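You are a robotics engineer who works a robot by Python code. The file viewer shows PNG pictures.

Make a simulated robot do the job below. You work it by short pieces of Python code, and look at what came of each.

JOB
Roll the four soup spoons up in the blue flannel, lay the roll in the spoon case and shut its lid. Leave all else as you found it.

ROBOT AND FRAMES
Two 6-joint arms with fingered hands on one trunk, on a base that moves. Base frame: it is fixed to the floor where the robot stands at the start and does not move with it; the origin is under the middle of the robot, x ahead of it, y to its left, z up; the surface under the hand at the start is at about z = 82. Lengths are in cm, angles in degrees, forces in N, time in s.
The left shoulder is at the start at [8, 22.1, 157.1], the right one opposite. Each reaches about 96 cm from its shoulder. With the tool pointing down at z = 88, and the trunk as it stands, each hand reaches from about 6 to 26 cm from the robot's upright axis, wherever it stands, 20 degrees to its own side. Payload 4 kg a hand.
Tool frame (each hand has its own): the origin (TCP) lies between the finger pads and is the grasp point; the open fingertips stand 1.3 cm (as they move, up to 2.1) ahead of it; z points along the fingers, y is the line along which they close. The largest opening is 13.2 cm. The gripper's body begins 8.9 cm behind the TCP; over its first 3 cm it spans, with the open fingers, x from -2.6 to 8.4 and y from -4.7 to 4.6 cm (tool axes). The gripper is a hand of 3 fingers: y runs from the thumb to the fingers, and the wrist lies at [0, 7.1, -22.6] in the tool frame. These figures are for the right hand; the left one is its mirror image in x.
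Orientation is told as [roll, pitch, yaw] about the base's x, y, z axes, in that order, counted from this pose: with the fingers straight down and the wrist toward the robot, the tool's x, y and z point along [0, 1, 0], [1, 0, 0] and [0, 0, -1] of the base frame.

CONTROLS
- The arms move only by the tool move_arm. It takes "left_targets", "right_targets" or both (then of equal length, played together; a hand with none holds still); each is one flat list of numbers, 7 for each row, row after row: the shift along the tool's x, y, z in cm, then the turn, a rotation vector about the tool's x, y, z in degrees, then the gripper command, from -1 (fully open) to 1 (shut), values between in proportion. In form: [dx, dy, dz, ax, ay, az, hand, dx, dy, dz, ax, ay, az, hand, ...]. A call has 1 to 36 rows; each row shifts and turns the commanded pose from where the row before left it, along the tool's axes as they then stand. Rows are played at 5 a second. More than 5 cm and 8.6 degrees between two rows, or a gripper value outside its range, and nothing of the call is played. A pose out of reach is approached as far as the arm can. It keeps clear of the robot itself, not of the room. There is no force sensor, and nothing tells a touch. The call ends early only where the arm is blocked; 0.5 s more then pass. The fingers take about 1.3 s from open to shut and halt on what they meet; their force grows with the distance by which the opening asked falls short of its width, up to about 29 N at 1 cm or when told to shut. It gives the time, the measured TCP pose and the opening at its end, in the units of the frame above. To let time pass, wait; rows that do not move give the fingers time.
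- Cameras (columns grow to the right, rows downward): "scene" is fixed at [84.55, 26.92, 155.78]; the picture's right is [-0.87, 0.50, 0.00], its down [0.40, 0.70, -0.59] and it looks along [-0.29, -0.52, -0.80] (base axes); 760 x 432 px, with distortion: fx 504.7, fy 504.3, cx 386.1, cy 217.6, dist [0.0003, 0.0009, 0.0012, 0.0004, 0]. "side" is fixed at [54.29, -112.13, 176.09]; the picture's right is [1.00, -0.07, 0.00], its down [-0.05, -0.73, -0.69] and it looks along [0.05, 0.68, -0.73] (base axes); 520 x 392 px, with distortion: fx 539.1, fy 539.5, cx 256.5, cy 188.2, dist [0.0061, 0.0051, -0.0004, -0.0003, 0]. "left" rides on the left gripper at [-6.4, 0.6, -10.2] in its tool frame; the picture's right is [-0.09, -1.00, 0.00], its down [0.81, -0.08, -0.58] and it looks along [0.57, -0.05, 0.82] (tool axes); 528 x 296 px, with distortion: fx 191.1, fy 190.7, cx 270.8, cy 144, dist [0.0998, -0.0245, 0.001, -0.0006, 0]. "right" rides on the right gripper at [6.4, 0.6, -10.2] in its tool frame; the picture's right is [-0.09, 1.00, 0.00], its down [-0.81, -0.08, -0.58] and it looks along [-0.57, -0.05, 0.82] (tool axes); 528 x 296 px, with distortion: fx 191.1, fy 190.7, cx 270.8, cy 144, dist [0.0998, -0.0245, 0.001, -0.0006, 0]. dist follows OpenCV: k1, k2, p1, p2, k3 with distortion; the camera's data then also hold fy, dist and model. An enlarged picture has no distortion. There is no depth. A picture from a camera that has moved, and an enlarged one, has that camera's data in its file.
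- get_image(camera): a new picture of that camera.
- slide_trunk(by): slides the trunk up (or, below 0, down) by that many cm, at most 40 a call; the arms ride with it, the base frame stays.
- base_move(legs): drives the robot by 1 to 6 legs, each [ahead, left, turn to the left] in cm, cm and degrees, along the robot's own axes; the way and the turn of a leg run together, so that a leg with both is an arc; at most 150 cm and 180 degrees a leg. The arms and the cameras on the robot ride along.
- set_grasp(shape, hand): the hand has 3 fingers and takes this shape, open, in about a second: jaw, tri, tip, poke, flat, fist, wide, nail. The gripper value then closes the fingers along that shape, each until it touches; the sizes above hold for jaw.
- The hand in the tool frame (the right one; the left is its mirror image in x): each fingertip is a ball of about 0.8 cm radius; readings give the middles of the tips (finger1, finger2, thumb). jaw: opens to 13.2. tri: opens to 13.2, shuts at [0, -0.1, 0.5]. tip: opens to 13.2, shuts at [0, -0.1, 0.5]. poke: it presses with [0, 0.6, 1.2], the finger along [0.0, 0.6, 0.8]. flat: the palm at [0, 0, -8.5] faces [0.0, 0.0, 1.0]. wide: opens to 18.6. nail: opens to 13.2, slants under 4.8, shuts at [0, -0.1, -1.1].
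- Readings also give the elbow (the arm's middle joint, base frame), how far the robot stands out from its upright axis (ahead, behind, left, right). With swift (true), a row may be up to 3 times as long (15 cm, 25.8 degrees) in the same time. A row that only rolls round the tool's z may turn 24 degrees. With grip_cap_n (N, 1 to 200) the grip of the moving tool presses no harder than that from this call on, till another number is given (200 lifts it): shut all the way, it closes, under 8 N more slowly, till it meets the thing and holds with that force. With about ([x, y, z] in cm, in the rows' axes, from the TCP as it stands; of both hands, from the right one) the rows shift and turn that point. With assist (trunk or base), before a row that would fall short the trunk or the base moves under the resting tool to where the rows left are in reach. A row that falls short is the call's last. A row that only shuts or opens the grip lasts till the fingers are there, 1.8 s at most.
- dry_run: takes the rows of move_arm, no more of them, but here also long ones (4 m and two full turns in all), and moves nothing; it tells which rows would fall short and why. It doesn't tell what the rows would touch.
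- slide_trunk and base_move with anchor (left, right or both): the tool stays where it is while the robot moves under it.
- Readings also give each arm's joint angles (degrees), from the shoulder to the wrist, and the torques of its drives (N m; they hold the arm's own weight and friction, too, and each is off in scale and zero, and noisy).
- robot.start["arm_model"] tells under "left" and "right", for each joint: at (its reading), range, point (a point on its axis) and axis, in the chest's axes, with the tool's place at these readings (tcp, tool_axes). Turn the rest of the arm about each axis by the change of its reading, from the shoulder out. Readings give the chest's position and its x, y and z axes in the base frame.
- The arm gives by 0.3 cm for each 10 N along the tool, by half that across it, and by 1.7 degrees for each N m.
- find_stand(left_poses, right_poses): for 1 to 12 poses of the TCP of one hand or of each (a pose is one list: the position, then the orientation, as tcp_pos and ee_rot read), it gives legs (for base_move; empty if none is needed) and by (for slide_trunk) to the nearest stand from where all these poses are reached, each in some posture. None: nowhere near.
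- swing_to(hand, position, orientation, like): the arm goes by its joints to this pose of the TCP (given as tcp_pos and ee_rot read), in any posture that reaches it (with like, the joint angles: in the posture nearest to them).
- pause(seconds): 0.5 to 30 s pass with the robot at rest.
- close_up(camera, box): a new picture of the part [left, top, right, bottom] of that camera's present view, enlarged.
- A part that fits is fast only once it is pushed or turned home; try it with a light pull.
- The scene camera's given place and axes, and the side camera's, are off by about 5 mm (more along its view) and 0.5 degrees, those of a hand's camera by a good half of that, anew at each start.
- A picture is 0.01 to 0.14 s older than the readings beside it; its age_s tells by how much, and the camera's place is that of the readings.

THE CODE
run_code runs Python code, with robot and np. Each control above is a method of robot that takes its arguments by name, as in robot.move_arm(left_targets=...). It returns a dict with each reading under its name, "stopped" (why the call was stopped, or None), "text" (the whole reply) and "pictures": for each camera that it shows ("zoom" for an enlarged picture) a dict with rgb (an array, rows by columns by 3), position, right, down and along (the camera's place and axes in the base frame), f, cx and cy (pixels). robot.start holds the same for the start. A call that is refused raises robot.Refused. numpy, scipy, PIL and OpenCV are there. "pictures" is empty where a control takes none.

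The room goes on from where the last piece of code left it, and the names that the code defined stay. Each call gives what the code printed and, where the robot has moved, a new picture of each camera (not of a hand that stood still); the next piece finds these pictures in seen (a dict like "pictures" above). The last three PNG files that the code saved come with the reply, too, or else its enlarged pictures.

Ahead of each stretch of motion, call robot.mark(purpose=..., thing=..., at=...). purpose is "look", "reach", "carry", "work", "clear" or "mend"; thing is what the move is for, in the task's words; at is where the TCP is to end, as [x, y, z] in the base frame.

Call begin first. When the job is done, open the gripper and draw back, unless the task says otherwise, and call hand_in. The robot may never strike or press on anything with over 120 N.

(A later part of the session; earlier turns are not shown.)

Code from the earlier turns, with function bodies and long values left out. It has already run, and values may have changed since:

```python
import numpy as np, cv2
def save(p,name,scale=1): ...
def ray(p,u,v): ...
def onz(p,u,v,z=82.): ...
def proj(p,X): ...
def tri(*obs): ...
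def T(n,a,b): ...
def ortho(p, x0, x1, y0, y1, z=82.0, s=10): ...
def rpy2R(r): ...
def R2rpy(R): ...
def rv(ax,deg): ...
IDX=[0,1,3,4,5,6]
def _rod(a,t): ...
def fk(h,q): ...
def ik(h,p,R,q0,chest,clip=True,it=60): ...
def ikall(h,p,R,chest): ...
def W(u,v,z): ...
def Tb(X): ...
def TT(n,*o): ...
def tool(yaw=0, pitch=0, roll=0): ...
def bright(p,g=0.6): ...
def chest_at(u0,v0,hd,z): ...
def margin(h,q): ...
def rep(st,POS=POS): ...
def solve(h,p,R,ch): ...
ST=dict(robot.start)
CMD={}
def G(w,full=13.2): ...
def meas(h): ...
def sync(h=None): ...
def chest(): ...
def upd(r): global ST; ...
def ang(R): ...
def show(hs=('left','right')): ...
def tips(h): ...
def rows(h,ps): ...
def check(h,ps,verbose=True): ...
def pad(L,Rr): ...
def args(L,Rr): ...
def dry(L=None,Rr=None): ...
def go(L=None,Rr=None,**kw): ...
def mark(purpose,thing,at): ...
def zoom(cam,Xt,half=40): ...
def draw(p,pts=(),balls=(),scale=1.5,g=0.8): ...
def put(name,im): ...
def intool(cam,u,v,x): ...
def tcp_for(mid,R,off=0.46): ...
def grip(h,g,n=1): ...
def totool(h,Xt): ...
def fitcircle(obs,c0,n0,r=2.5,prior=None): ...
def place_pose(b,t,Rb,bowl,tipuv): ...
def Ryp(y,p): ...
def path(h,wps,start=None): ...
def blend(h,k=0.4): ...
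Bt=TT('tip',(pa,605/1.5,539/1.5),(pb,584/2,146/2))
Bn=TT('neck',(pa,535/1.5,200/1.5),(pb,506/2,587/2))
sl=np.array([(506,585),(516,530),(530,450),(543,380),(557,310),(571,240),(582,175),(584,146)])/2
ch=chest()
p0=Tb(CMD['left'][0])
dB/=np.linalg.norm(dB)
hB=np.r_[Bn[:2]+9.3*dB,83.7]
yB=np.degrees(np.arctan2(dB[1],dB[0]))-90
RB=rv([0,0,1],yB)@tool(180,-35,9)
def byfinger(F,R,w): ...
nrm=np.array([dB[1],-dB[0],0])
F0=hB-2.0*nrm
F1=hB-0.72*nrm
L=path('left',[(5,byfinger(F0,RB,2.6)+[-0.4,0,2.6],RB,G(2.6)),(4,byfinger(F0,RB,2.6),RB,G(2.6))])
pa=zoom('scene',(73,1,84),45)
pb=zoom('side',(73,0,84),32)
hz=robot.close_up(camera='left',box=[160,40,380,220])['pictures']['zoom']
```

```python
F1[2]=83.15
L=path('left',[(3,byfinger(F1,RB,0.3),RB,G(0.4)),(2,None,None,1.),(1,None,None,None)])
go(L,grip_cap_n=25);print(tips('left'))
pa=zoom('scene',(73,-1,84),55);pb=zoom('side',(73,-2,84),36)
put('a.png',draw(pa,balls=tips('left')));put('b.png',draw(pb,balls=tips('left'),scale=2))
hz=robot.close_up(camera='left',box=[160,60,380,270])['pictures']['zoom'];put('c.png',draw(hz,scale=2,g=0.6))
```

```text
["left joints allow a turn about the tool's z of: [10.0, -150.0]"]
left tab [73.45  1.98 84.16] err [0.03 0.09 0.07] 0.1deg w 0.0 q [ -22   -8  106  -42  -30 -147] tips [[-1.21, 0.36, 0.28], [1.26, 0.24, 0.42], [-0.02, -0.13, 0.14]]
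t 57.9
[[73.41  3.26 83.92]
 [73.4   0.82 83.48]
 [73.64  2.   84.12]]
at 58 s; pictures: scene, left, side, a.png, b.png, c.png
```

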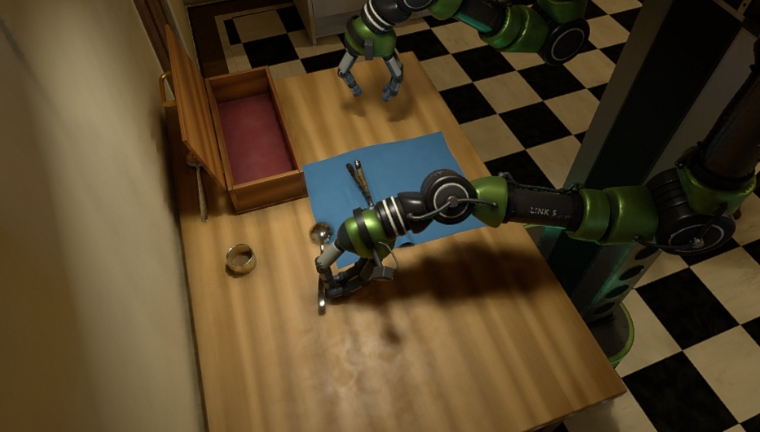

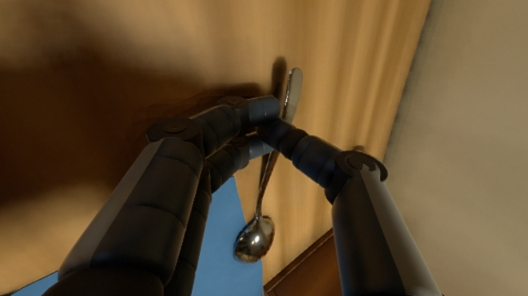

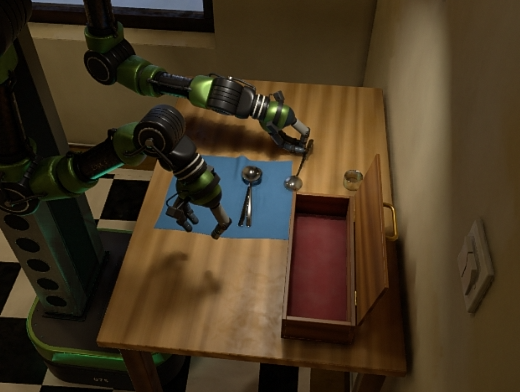

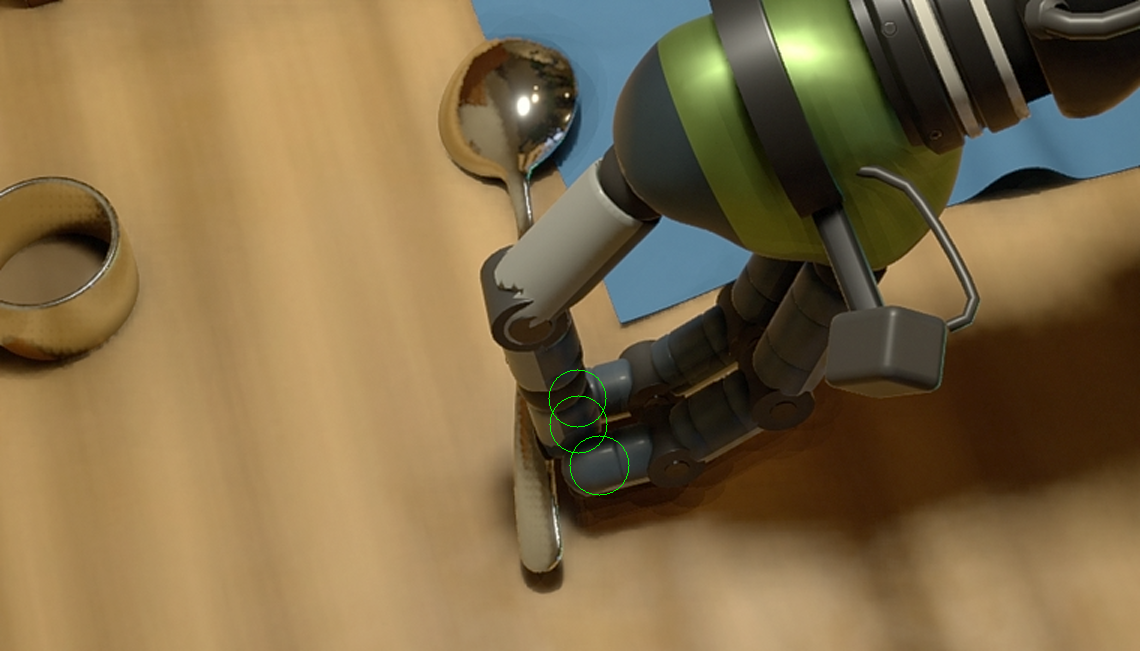

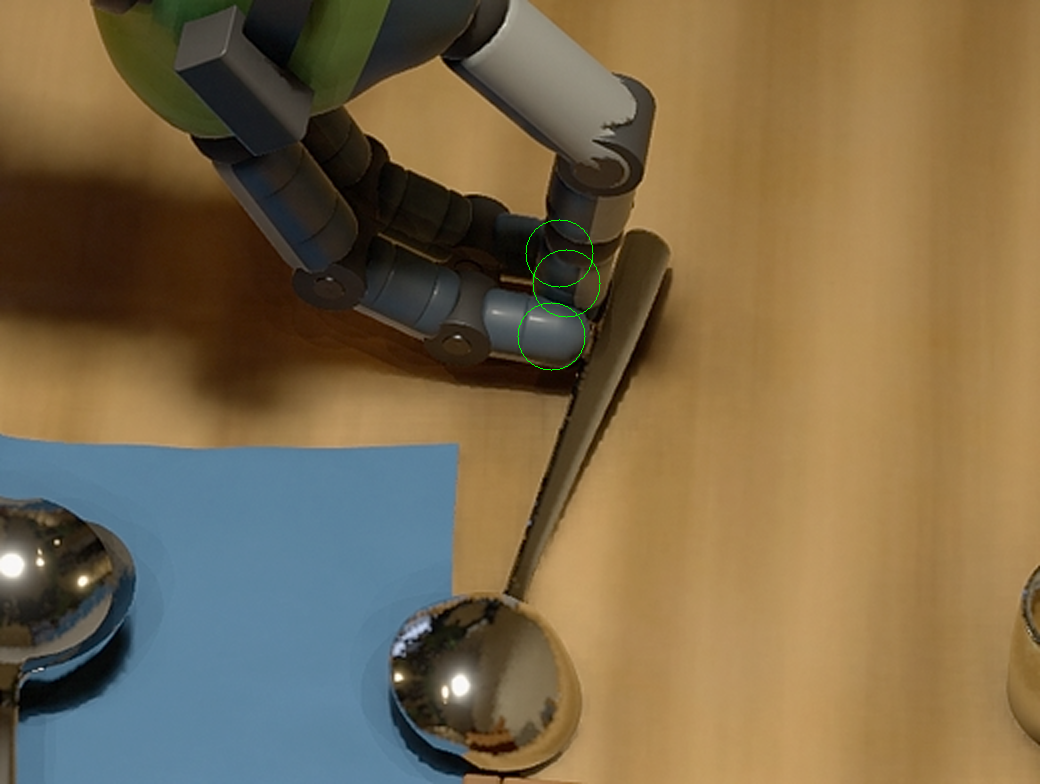

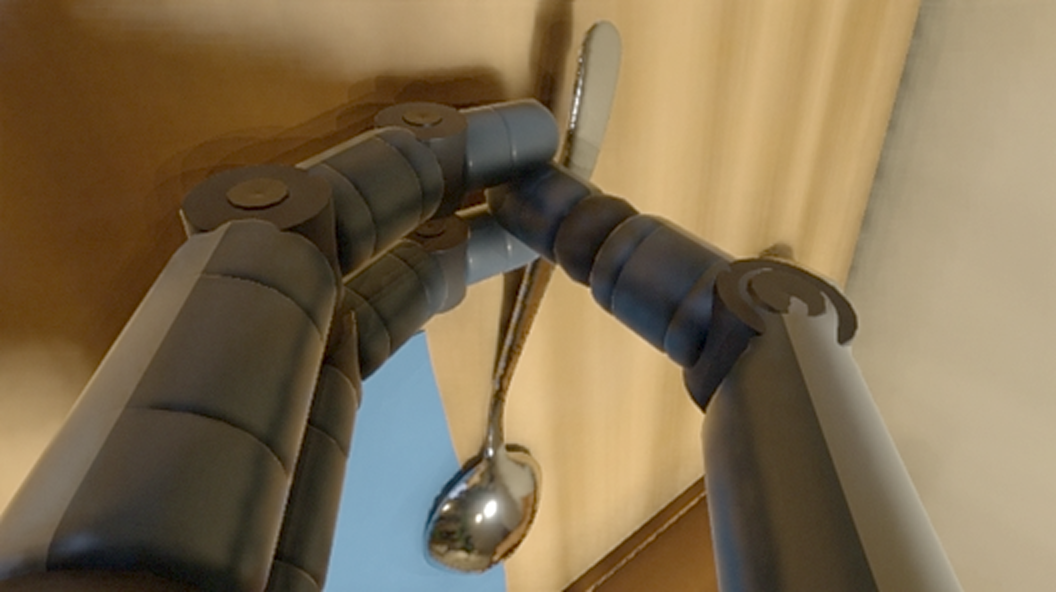

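```python
blend('left');p0=Tb(CMD['left'][0])
RB2=rv([0,0,1],-10)@tool(180,-41,3)
L=path('left',[(4,byfinger([72.0,3.4,83.2],RB2,3.0),RB2,G(3.0))]);check('left',L)
mark('mend','soup spoon',(74.5,3.2,83.9));go(L);print(tips('left'))
pa=zoom('scene',(74,-1,84),55);pb=zoom('side',(74,-2,84),36)
put('a.png',draw(pa,balls=tips('left')));put('b.png',draw(pb,balls=tips('left'),scale=2))
hz=robot.close_up(camera='left',box=[160,40,380,270])['pictures']['zoom'];put('c.png',draw(hz,scale=2,g=0.6,balls=tips('left')))
```

```text
left 4 rows; max step 0.5 cm 2.6 deg ik err 0.01 margins [ 87  54  39 126  89   8] end q [ -14  -12  108  -19  -16 -164]
["left joints allow a turn about the tool's z of: [0.0, 0.0]"]
left tab [73.35  2.98 85.01] err [-0.02 -0.07 -0.07] 0.4deg w 2.96 q [ -14  -12  108  -19  -16 -164] tips [[-1.17, 2.18, 0.55], [1.14, 2.34, 0.52], [0.0, -2.38, 0.46]]
t 59.5
[[72.3   4.46 83.24]
 [71.77  2.22 83.02]
 [75.41  2.56 86.21]]
at 60 s; pictures: scene, left, side, a.png, b.png, c.png
```

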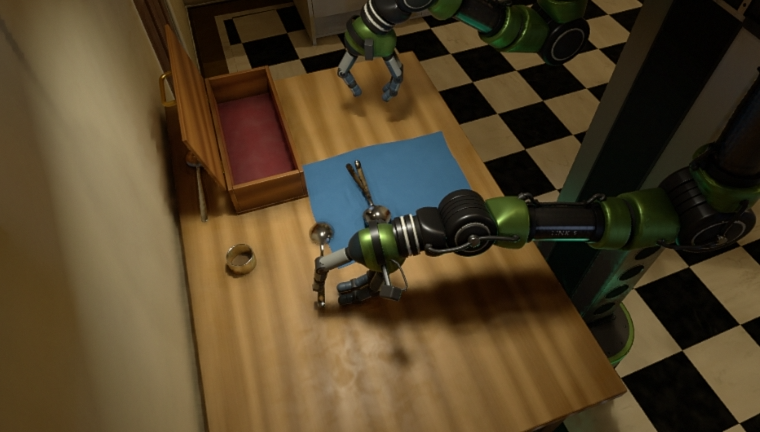

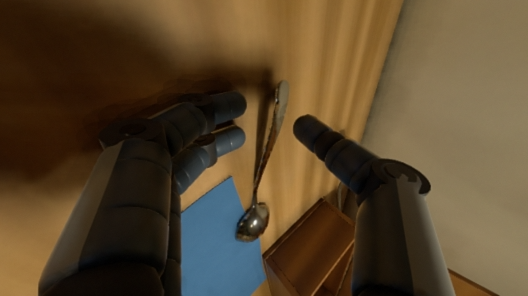

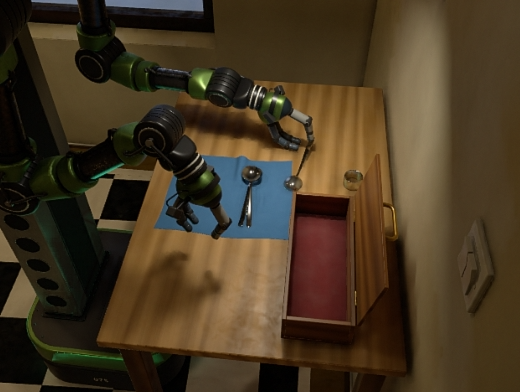

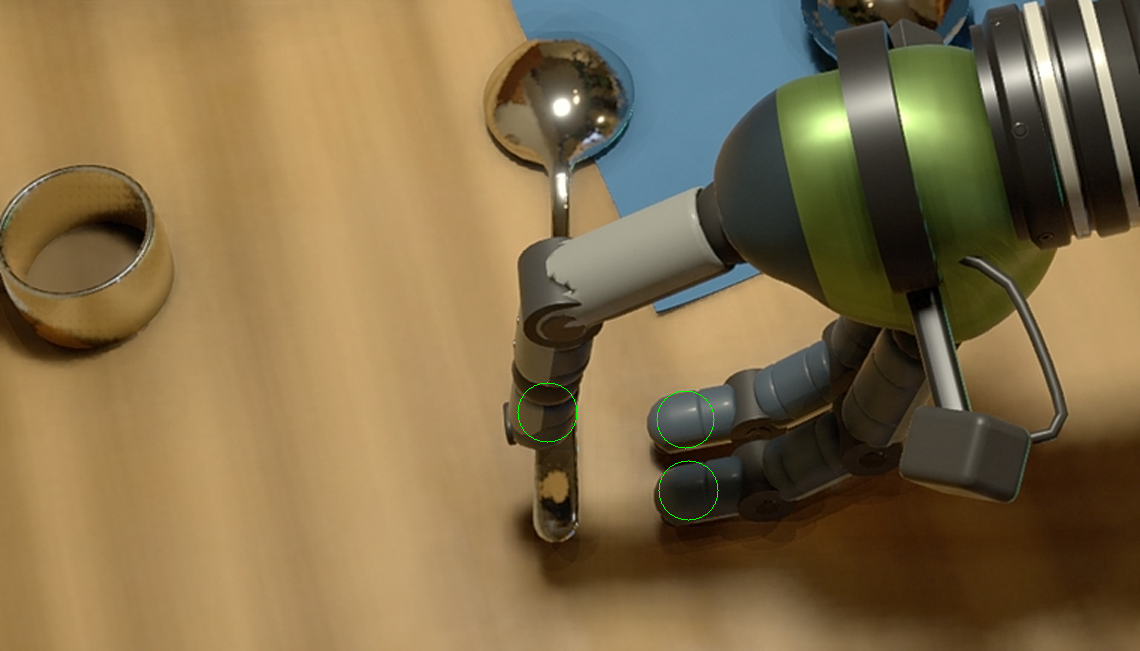

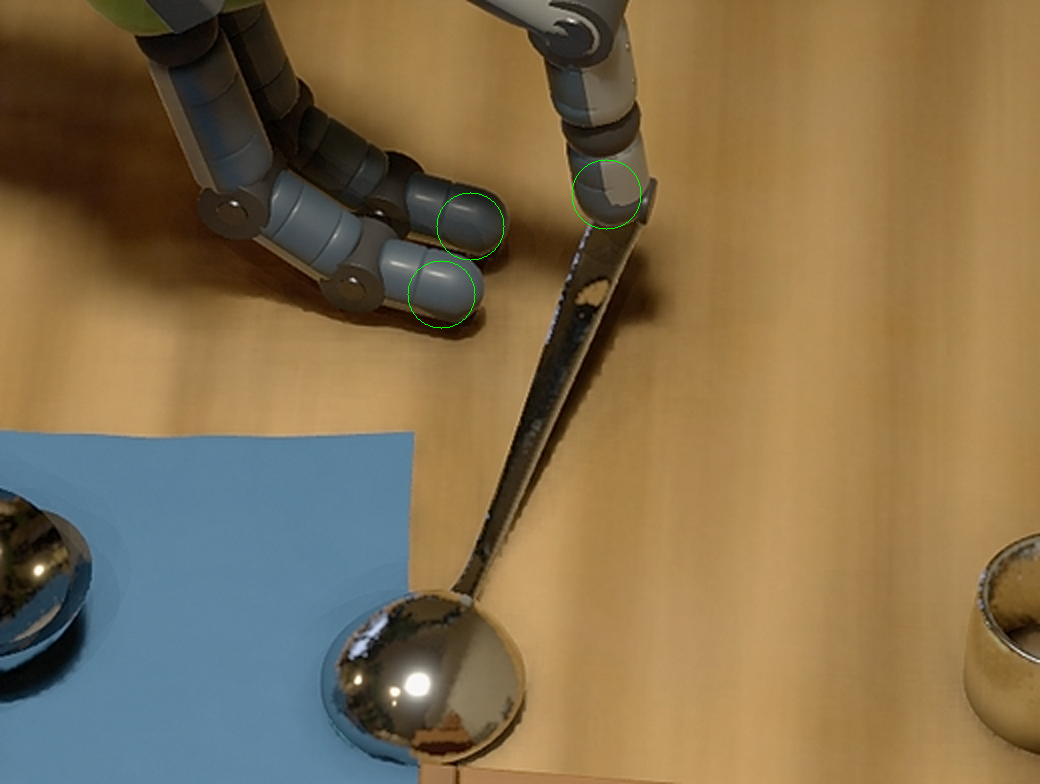

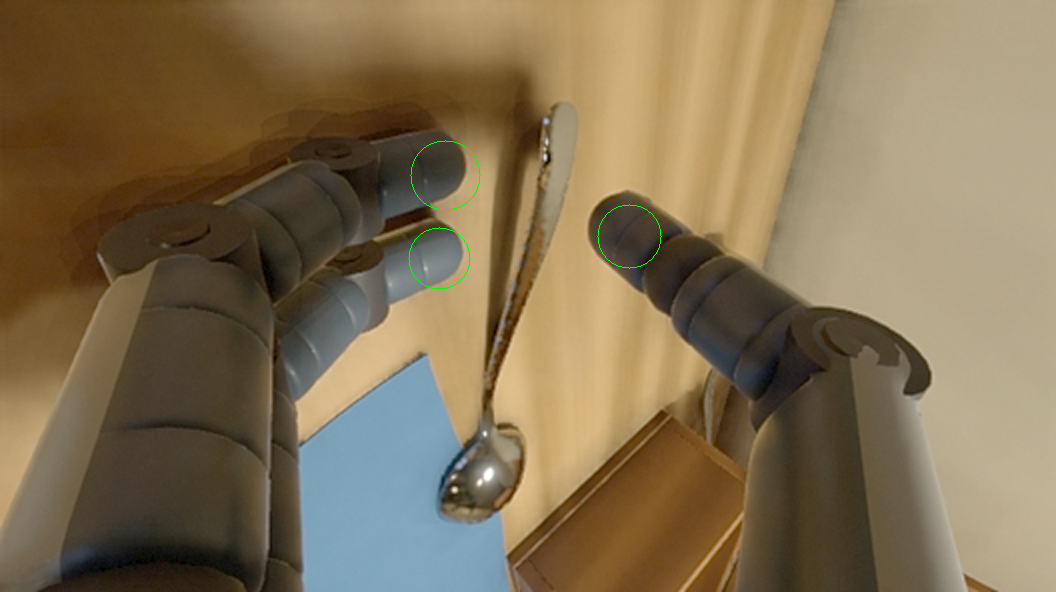

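```python
f1=TT('f1',(pa,685/1.5,494/1.5),(pb,474/2,222/2));f2=TT('f2',(pa,677/1.5,422/1.5),(pb,449/2,287/2))
print(tips('left'))
sh=np.array([10,9])
Bt=TT('tip',(pa,556/1.5,541/1.5),(hz,(563+10)/2,(102+9)/2))
Bn=TT('neck',(pa,560/1.5,168/1.5),(pb,466/2,597/2))
# handle centre line from the side and hand pictures
hl_=np.array([(563,102),(558,150),(549,200),(533,255),(512,315),(494,370)],float)+sh
for q in [(608,240),(590,290),(568,340),(543,395),(520,450)]:
    o,r_=ray(pb,q[0]/2,q[1]/2);best=[]
    for z in np.arange(81.5,86,0.02):
        X=o+r_*(z-o[2])/r_[2];u,v=proj(hz,X)[0]*2;best.append((abs(u-np.interp(v,hl_[:,1],hl_[:,0])),Tb(X)))
    print(min(best,key=lambda t:t[0])[1])
TT('f1 side+hand',(pb,474/2,222/2),(hz,443/2,175/2));TT('f2 side+hand',(pb,449/2,287/2),(hz,443/2,259/2))
print('table from cloth corner',TT('c',(pa,657/1.5,311/1.5),(pb,414/2,433/2)))
```

```text
f1 base [72.01 -8.84 83.26] table [72.41  4.55 83.26] [0.01, 0.01]
f2 base [ 71.18 -10.97  83.15] table [71.98  2.31 83.15] [0.02, 0.02]
[[72.3   4.46 83.24]
 [71.77  2.22 83.02]
 [75.41  2.56 86.21]]
tip base [75.68 -9.16 83.66] table [76.07  4.92 83.66] [0.04, 0.04]
neck base [ 70.35 -20.56  82.52] table [72.93 -7.26 82.52] [0.09, 0.09]
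[75.59  3.59 83.88]
[75.26  1.97 83.72]
[74.84  0.45 83.48]
[74.37 -1.16 83.18]
[73.95 -2.72 82.86]
f1 side+hand base [71.93 -8.88 83.27] table [72.33  4.5  83.27] [0.07, 0.07]
f2 side+hand base [ 71.08 -11.02  83.18] table [71.89  2.24 83.18] [0.07, 0.07]
c base [ 69.92 -14.92  82.26] table [71.47 -1.8  82.26] [0.01, 0.01]
table from cloth corner [71.47 -1.8  82.26]
at 60 s; pictures: none, as the robot has not moved
```

```python
hB=np.array([75.5,3.0,83.68])
for y in (-14.5,-13,-11):
    RB3=rv([0,0,1],y)@tool(180,-29,6);q,e=ik('left',W(*hB),RB3,np.array(ST['left_joint angles'])[IDX],chest(),clip=False);print(y,np.round(q))
RB3=rv([0,0,1],-13)@tool(180,-29,6)
bias=np.array([0.12,0.08,0.05])   # fixed cameras minus readings
mid=hB-bias+0.08*Tb(RB3[:,2])
tB=tcp_for(mid,RB3,0.47);F=tB+Tb(RB3@np.array([0,1.65,0.5]));print(tB,F)
L=path('left',[(3,byfinger(F+[-0.25,0,0.1],RB3,2.8),RB3,G(2.8)),(3,tB,RB3,G(1.75))]);check('left',L)
mark('reach','soup spoon',tB);go(L);print(tips('left'))
pa=zoom('scene',(75,2,84),35);pb=zoom('side',(75,2,84),25)
put('a.png',draw(pa,balls=tips('left')));put('b.png',draw(pb,balls=tips('left'),scale=2))
hz=robot.close_up(camera='left',box=[190,50,350,200])['pictures']['zoom'];put('c.png',draw(hz,scale=2,g=0.6))
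```

```text
-14.5 [ -13.   -4.  104.   -1.  -31. -185.]
-13 [ -13.   -4.  104.   -5.  -31. -181.]
-11 [ -14.   -4.  104.  -11.  -32. -175.]
[75.19  2.93 83.97] [74.05  3.32 82.74]
left 6 rows; max step 1.0 cm 4.2 deg ik err 0.01 margins [ 93  57  40 153  82  -9] end q [ -14   -4  105   -6  -32 -181]
['left hand out of reach, approached as far as the arm can: row 2 (row 2: joint 6 at its end (1 is at the shoulder); short by 0.5 cm and 2.0 degrees)', "left joints allow a turn about the tool's z of: [0.0, 0.0]"]
left tab [74.33  2.63 84.67] err [-0.85 -0.3   0.7 ] 6.7deg w 2.88 q [ -14   -9  107  -12  -24 -172] tips [[-1.23, 2.24, 0.52], [1.19, 2.19, 0.46], [-0.02, -2.29, 0.42]]
t 60.5
[[73.09  4.25 83.05]
 [72.64  1.88 82.94]
 [76.4   2.18 85.65]]
at 61 s; pictures: scene, left, side, a.png, b.png, c.png
```

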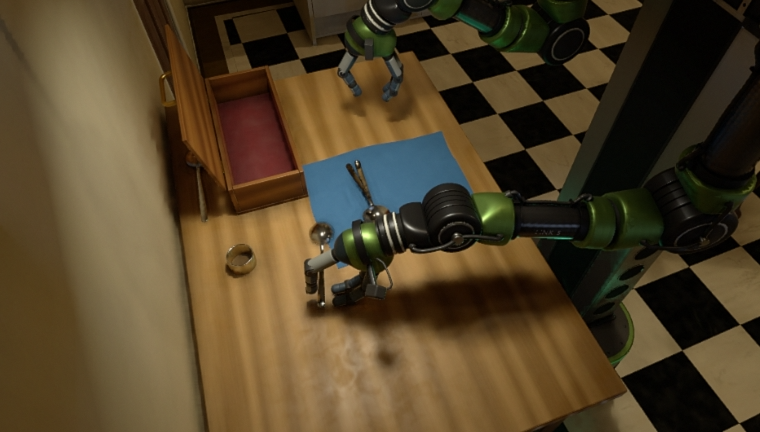

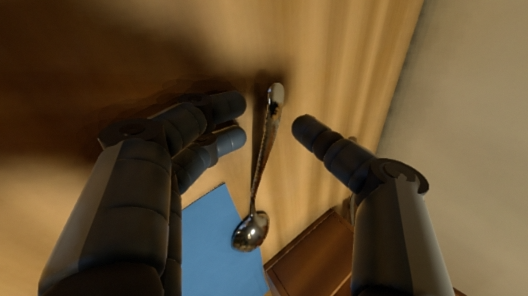

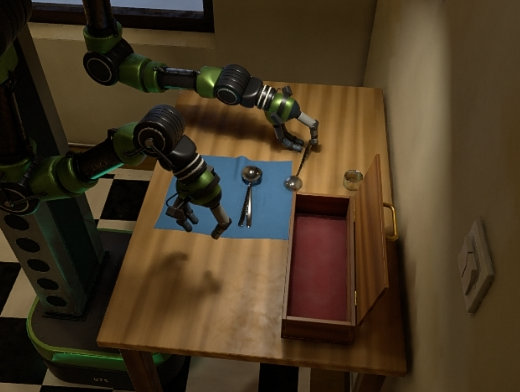

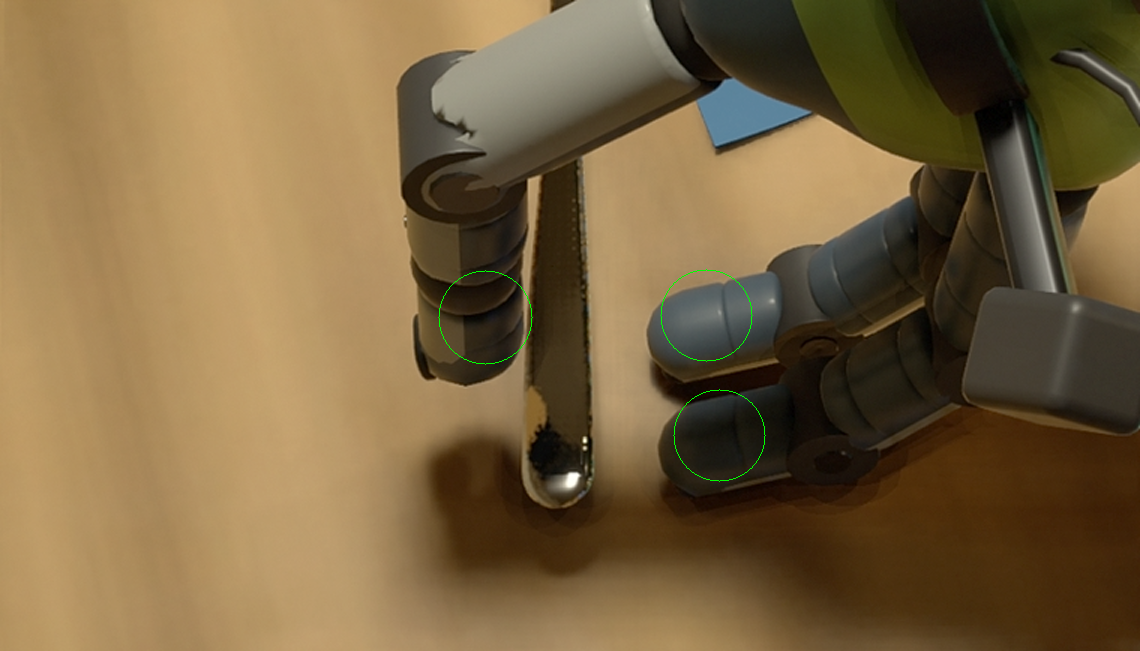

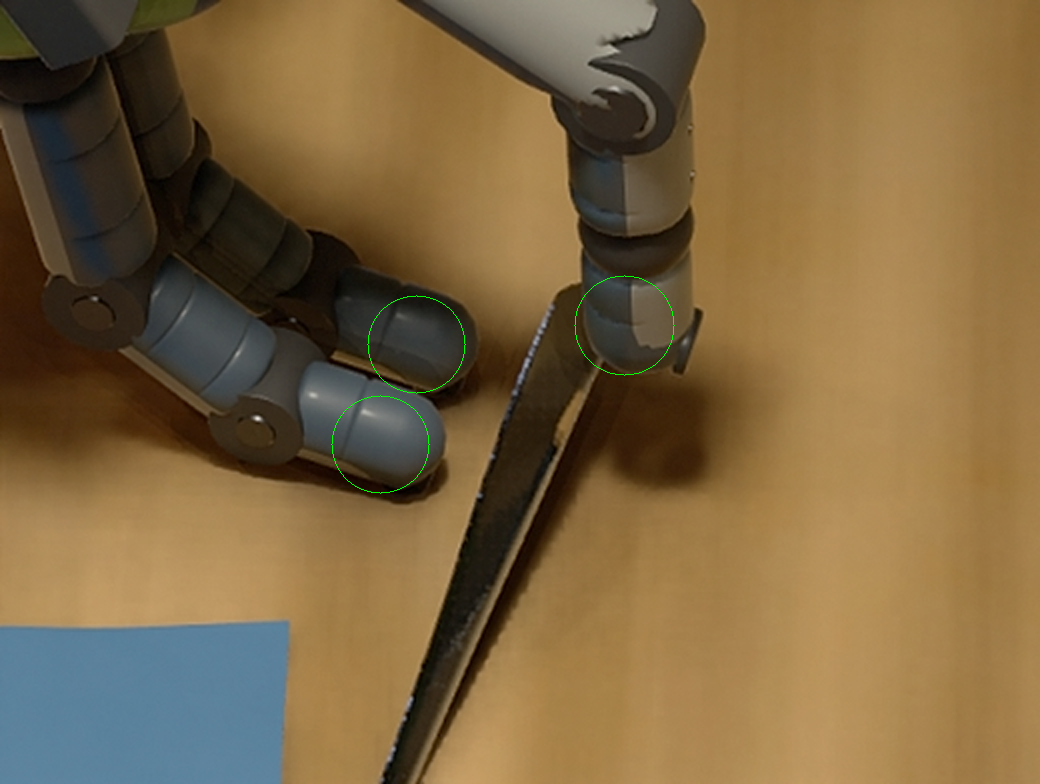

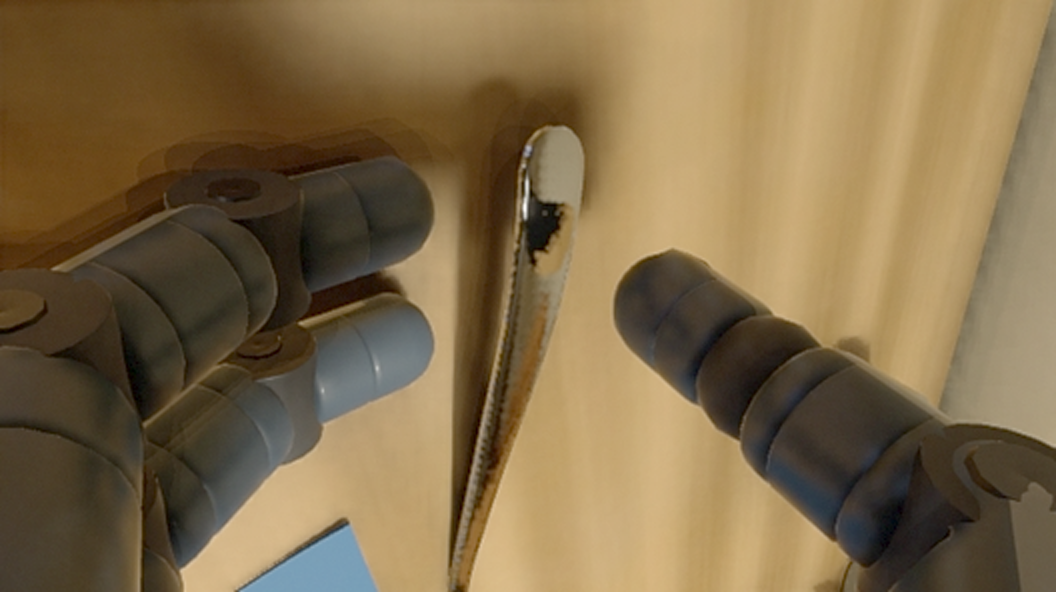

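```python
f1=TT('f1',(pa,705/1.5,448/1.5),(pb,429/2,335/2));f2=TT('f2',(pa,693/1.5,331/1.5),(pb,396/2,437/2))
off=((f1-tips('left')[0])+(f2-tips('left')[1]))/2;print('offset',off)
p,R=meas('left');CMD['left']=(p+W(*off),R,G(2.9))
def safe(L=None,Rr=None,**kw):
    if L: check('left',L)
    if Rr: check('right',Rr)
    r=robot.dry_run(**args(L,Rr))
    if 'every row is in reach' not in r['text']: raise RuntimeError(r['text'])
    return go(L,Rr,**kw)
RB3=rv([0,0,1],-7.5)@tool(180,-29,3)
mid=hB+0.08*Tb(RB3[:,2])+[0,0,0.03]
tB=tcp_for(mid,RB3,0.47);F=tB+Tb(RB3@np.array([0,1.65,0.5]));print(tB,F)
L=path('left',[(2,byfinger(F+[-0.3,0,0.15],RB3,2.8),RB3,G(2.8)),(3,tB,RB3,G(1.85))])
safe(L);print(tips('left'))
pa=zoom('scene',(75,2,84),35);pb=zoom('side',(75,2,84),25)
put('a.png',draw(pa,balls=tips('left')));put('b.png',draw(pb,balls=tips('left'),scale=2))
hz=robot.close_up(camera='left',box=[190,50,350,200])['pictures']['zoom'];put('c.png',draw(hz,scale=2,g=0.6))
```

```text
f1 base [72.9  -9.13 83.09] table [73.34  4.44 83.09] [0.04, 0.04]
f2 base [ 72.07 -11.36  82.91] table [72.93  2.09 82.91] [0.02, 0.02]
offset [0.27 0.2  0.01]
[75.31  3.01 84.05] [74.13  3.23 82.82]
left 5 rows; max step 0.5 cm 3.7 deg ik err 0.00 margins [ 92  60  41 149  81   2] end q [ -15   -4  105  -15  -33 -168]
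["left joints allow a turn about the tool's z of: [0.0, -140.0]"]
left tab [75.08  2.76 84.07] err [-0.23 -0.25  0.02] 0.4deg w 1.88 q [ -15   -5  106  -14  -34 -168] tips [[-1.23, 1.64, 0.47], [1.22, 1.73, 0.47], [-0.07, -1.77, 0.39]]
t 62.2
[[74.06  4.21 82.94]
 [73.65  1.8  82.76]
 [76.81  2.57 84.58]]
at 62 s; pictures: scene, left, side, a.png, b.png, c.png
```

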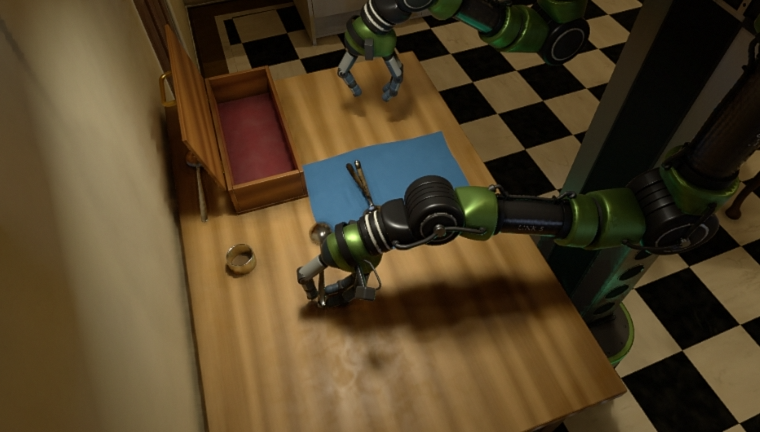

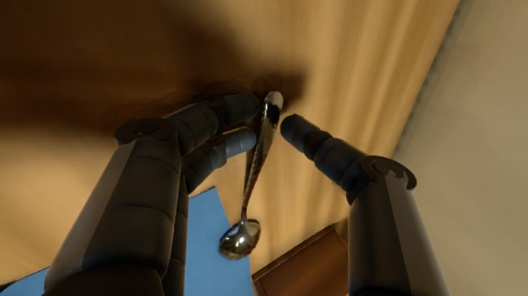

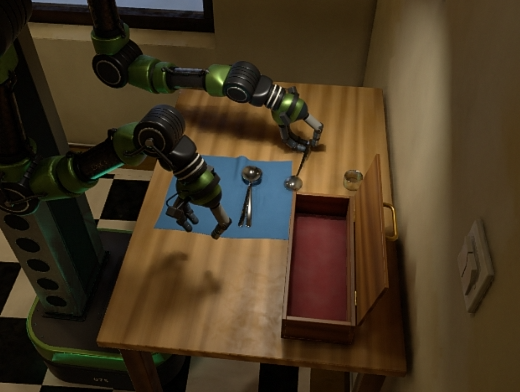

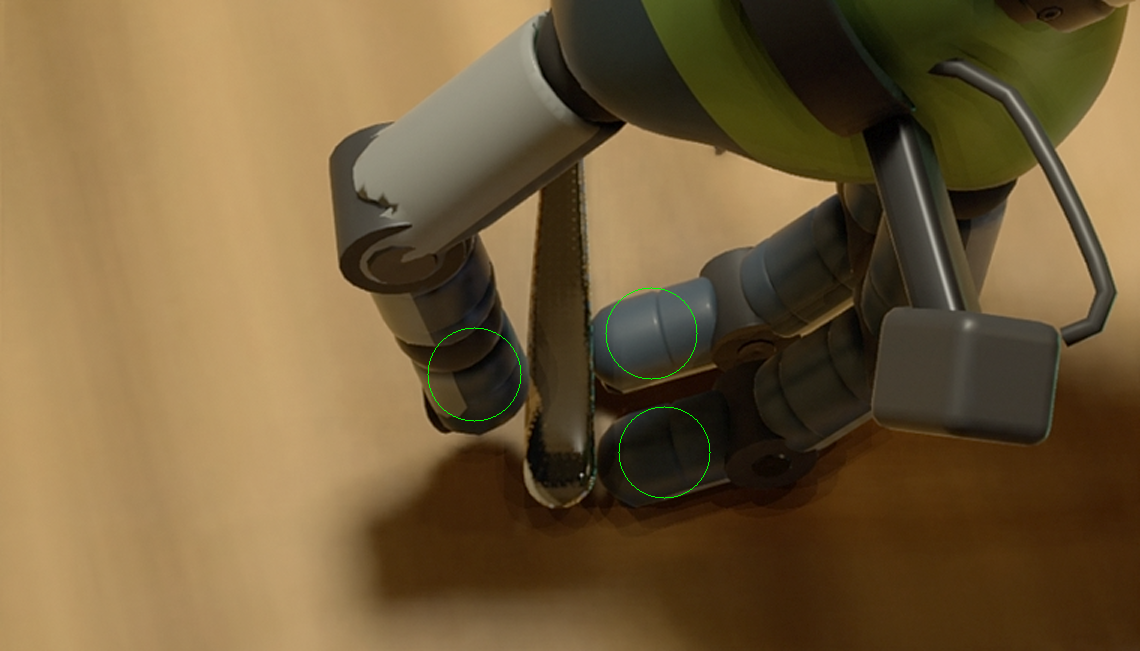

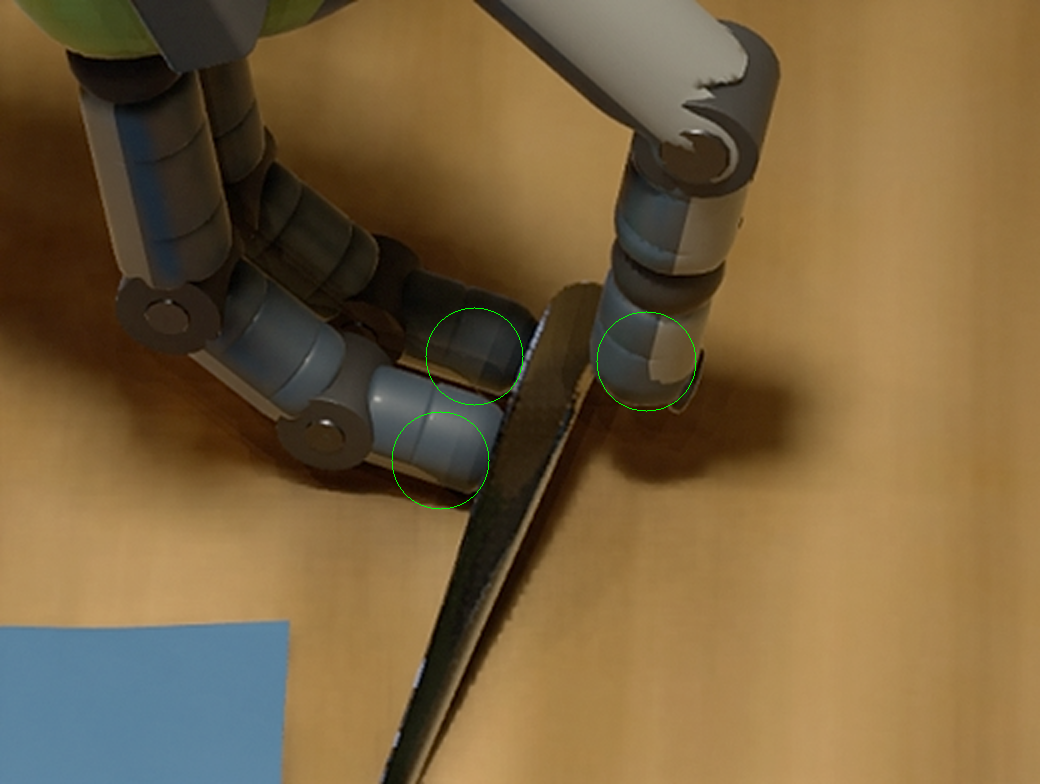

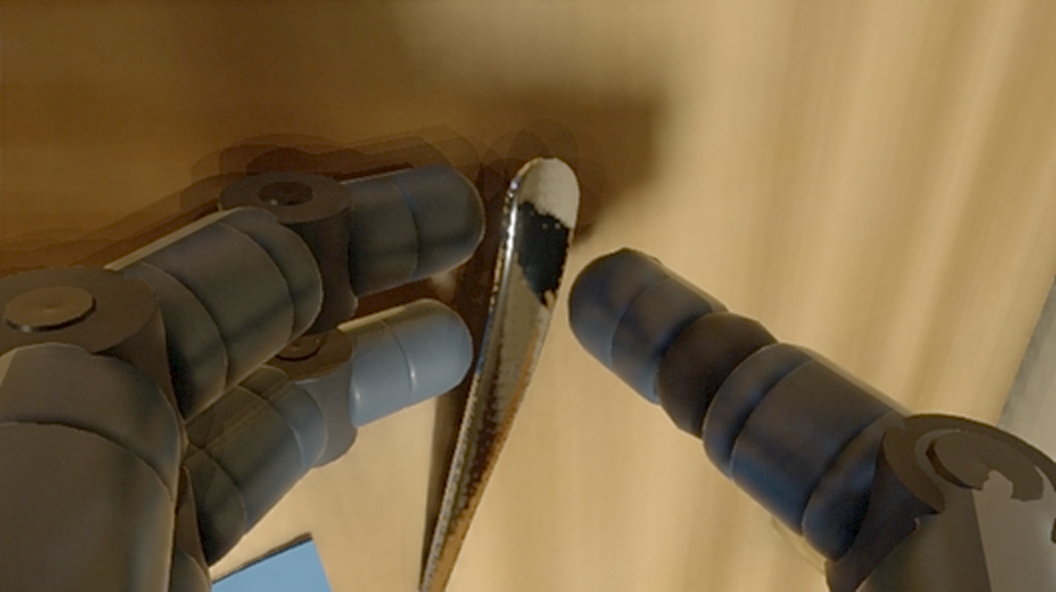

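```python
go(grip('left',1),grip_cap_n=25);print(tips('left'))
pa=zoom('scene',(74,-2,84),55);pb=zoom('side',(74,-2,84),36)
put('a.png',draw(pa,balls=tips('left')));put('b.png',draw(pb,balls=tips('left'),scale=2))
hz=robot.close_up(camera='left',box=[170,60,370,280])['pictures']['zoom'];put('c.png',draw(hz,scale=2,g=0.6))
```

```text
["left joints allow a turn about the tool's z of: [0.0, -140.0]"]
left tab [75.08  2.76 84.06] err [-0.23 -0.25  0.01] 0.4deg w 0.35 q [ -15   -5  106  -14  -34 -168] tips [[-1.14, 0.46, 0.21], [1.18, 0.4, 0.17], [-0.02, 0.2, -0.2]]
t 63.5
[[74.94  3.95 83.72]
 [74.66  1.65 83.65]
 [74.82  2.81 84.14]]
at 63 s; pictures: scene, left, side, a.png, b.png, c.png
```

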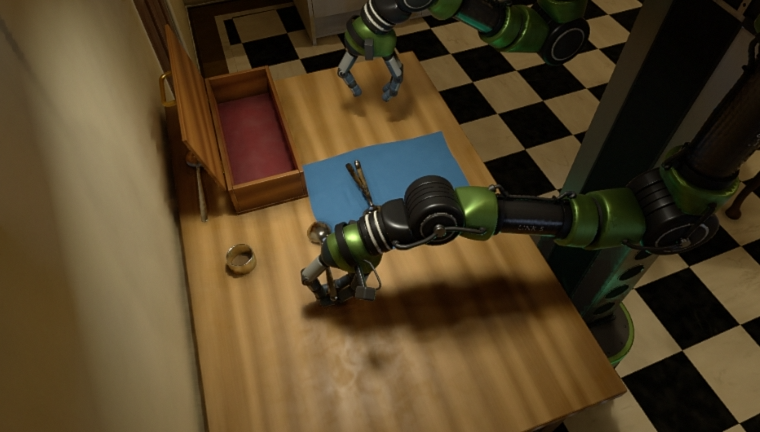

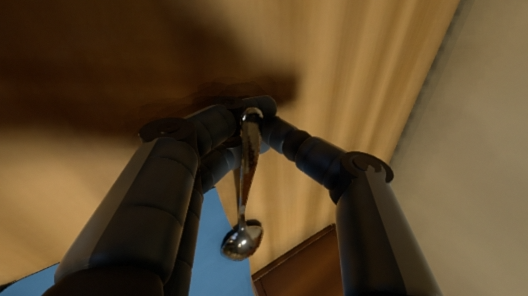

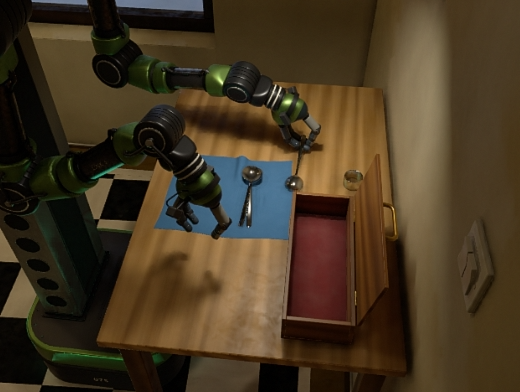

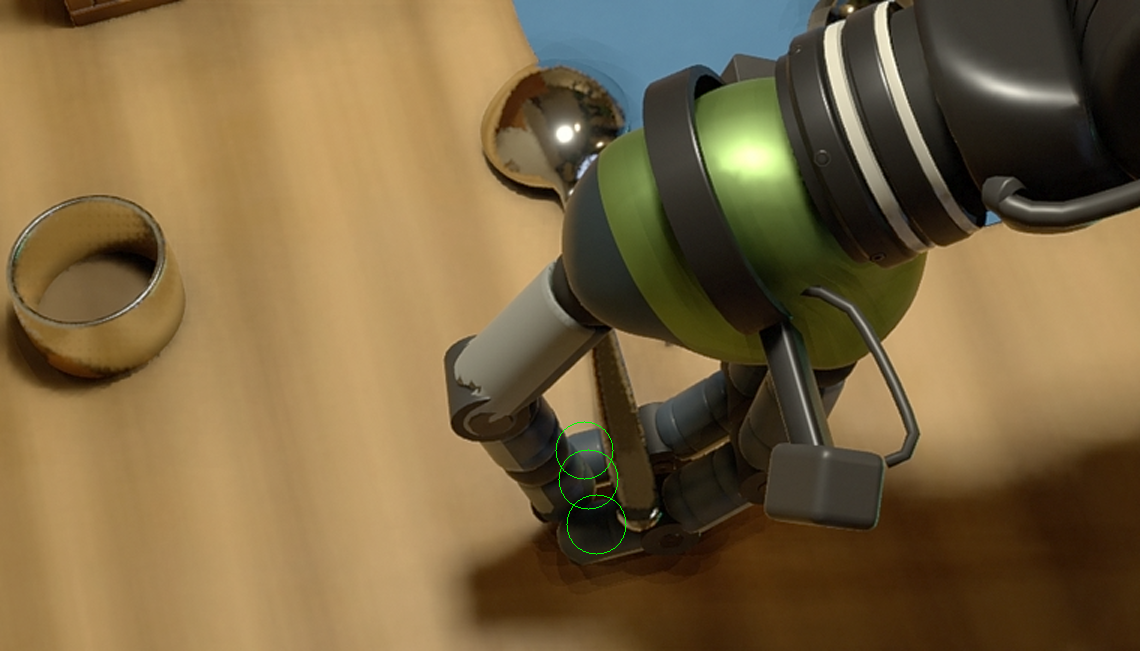

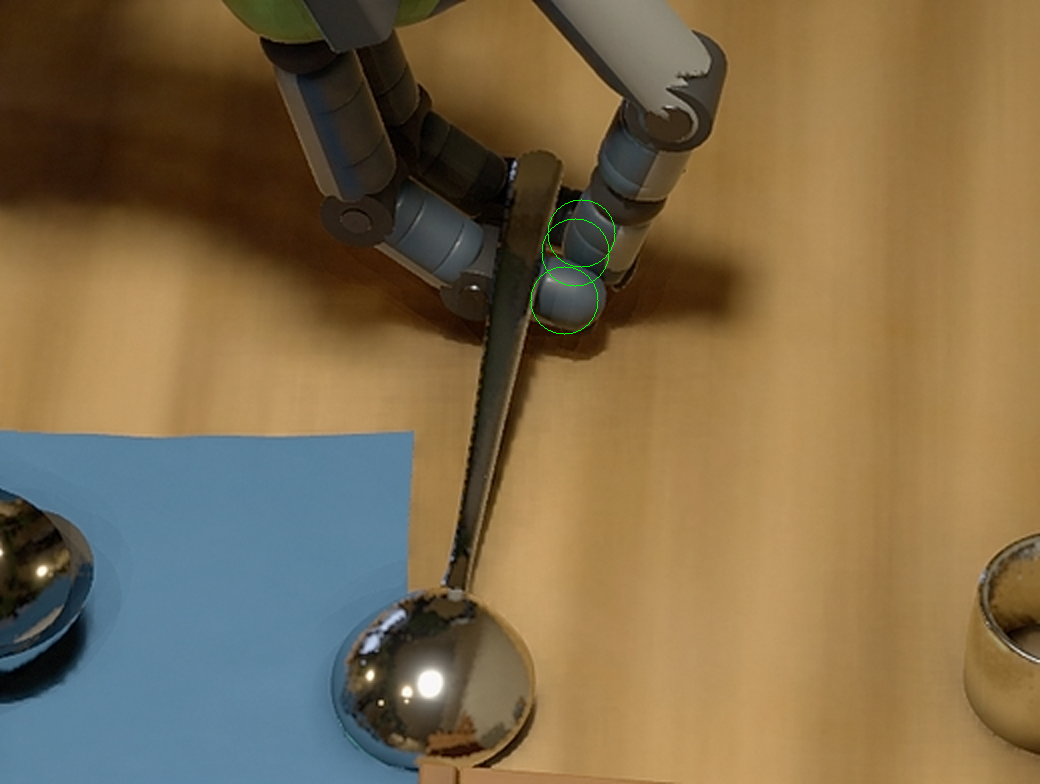

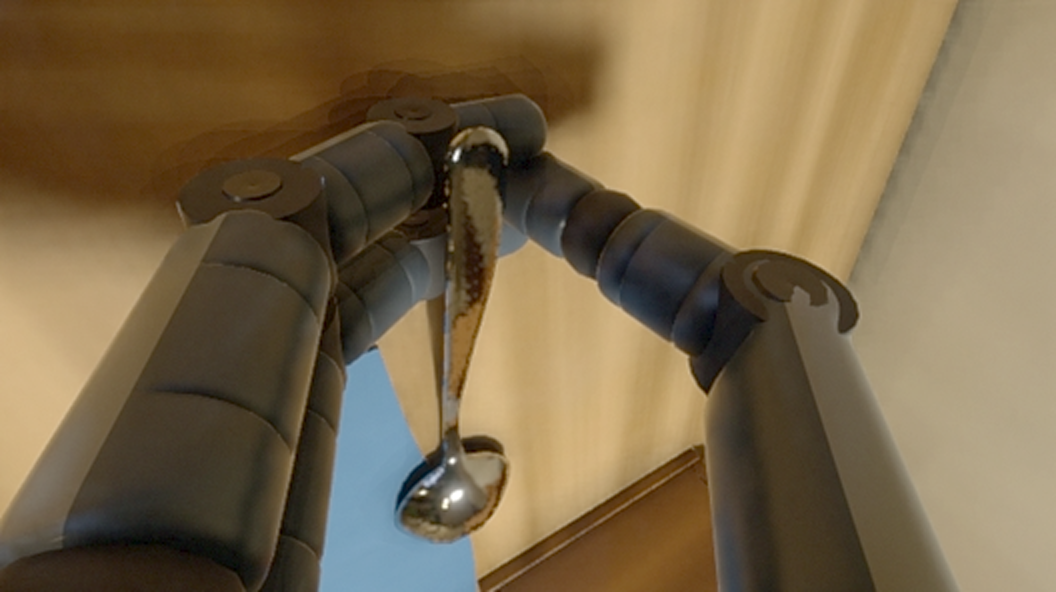

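```python
t_=TT('tip',(pa,641/1.5,527/1.5),(pb,538/2,151/2))
print(Tb(CMD['left'][0]),tips('left'))
RB4=rv([0,0,1],-3)@tool(180,-40,2)
Fnow=tips('left')[:2].mean(0)+off;print(Fnow)
L=path('left',[(3,byfinger([74.6,2.6,82.92],RB4,2.4),RB4,G(2.4)),(3,byfinger([72.9,2.6,82.88],RB4,2.4),RB4,G(2.4))])
mark('mend','soup spoon',(73.5,2.6,84))
safe(L);print(tips('left'))
pa=zoom('scene',(73.5,1,84),40);pb=zoom('side',(73.5,1,84),25)
put('a.png',draw(pa,balls=tips('left')));put('b.png',draw(pb,balls=tips('left'),scale=2))
hz=robot.close_up(camera='left',box=[190,50,350,200])['pictures']['zoom'];put('c.png',draw(hz,scale=2,g=0.6))
```

```text
tip base [73.53 -8.5  85.1 ] table [73.84  5.17 85.1 ] [0.07, 0.07]
[75.31  3.01 84.05] [[74.94  3.95 83.72]
 [74.66  1.65 83.65]
 [74.82  2.81 84.14]]
[75.07  3.   83.69]
left 6 rows; max step 0.8 cm 3.9 deg ik err 0.01 margins [ 88  57  42 118  86  12] end q [ -19   -9  105  -46  -23 -136]
["left joints allow a turn about the tool's z of: [0.0, -330.0]"]
left tab [74.11  2.31 84.39] err [ 0.   -0.17 -0.16] 0.4deg w 2.38 q [ -19  -10  106  -45  -23 -136] tips [[-1.2, 2.0, 0.52], [1.12, 2.01, 0.47], [0.0, -2.15, 0.34]]
t 65.1
[[72.97  3.64 82.76]
 [72.81  1.32 82.7 ]
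 [75.98  2.17 85.5 ]]
at 65 s; pictures: scene, left, side, a.png, b.png, c.png
```

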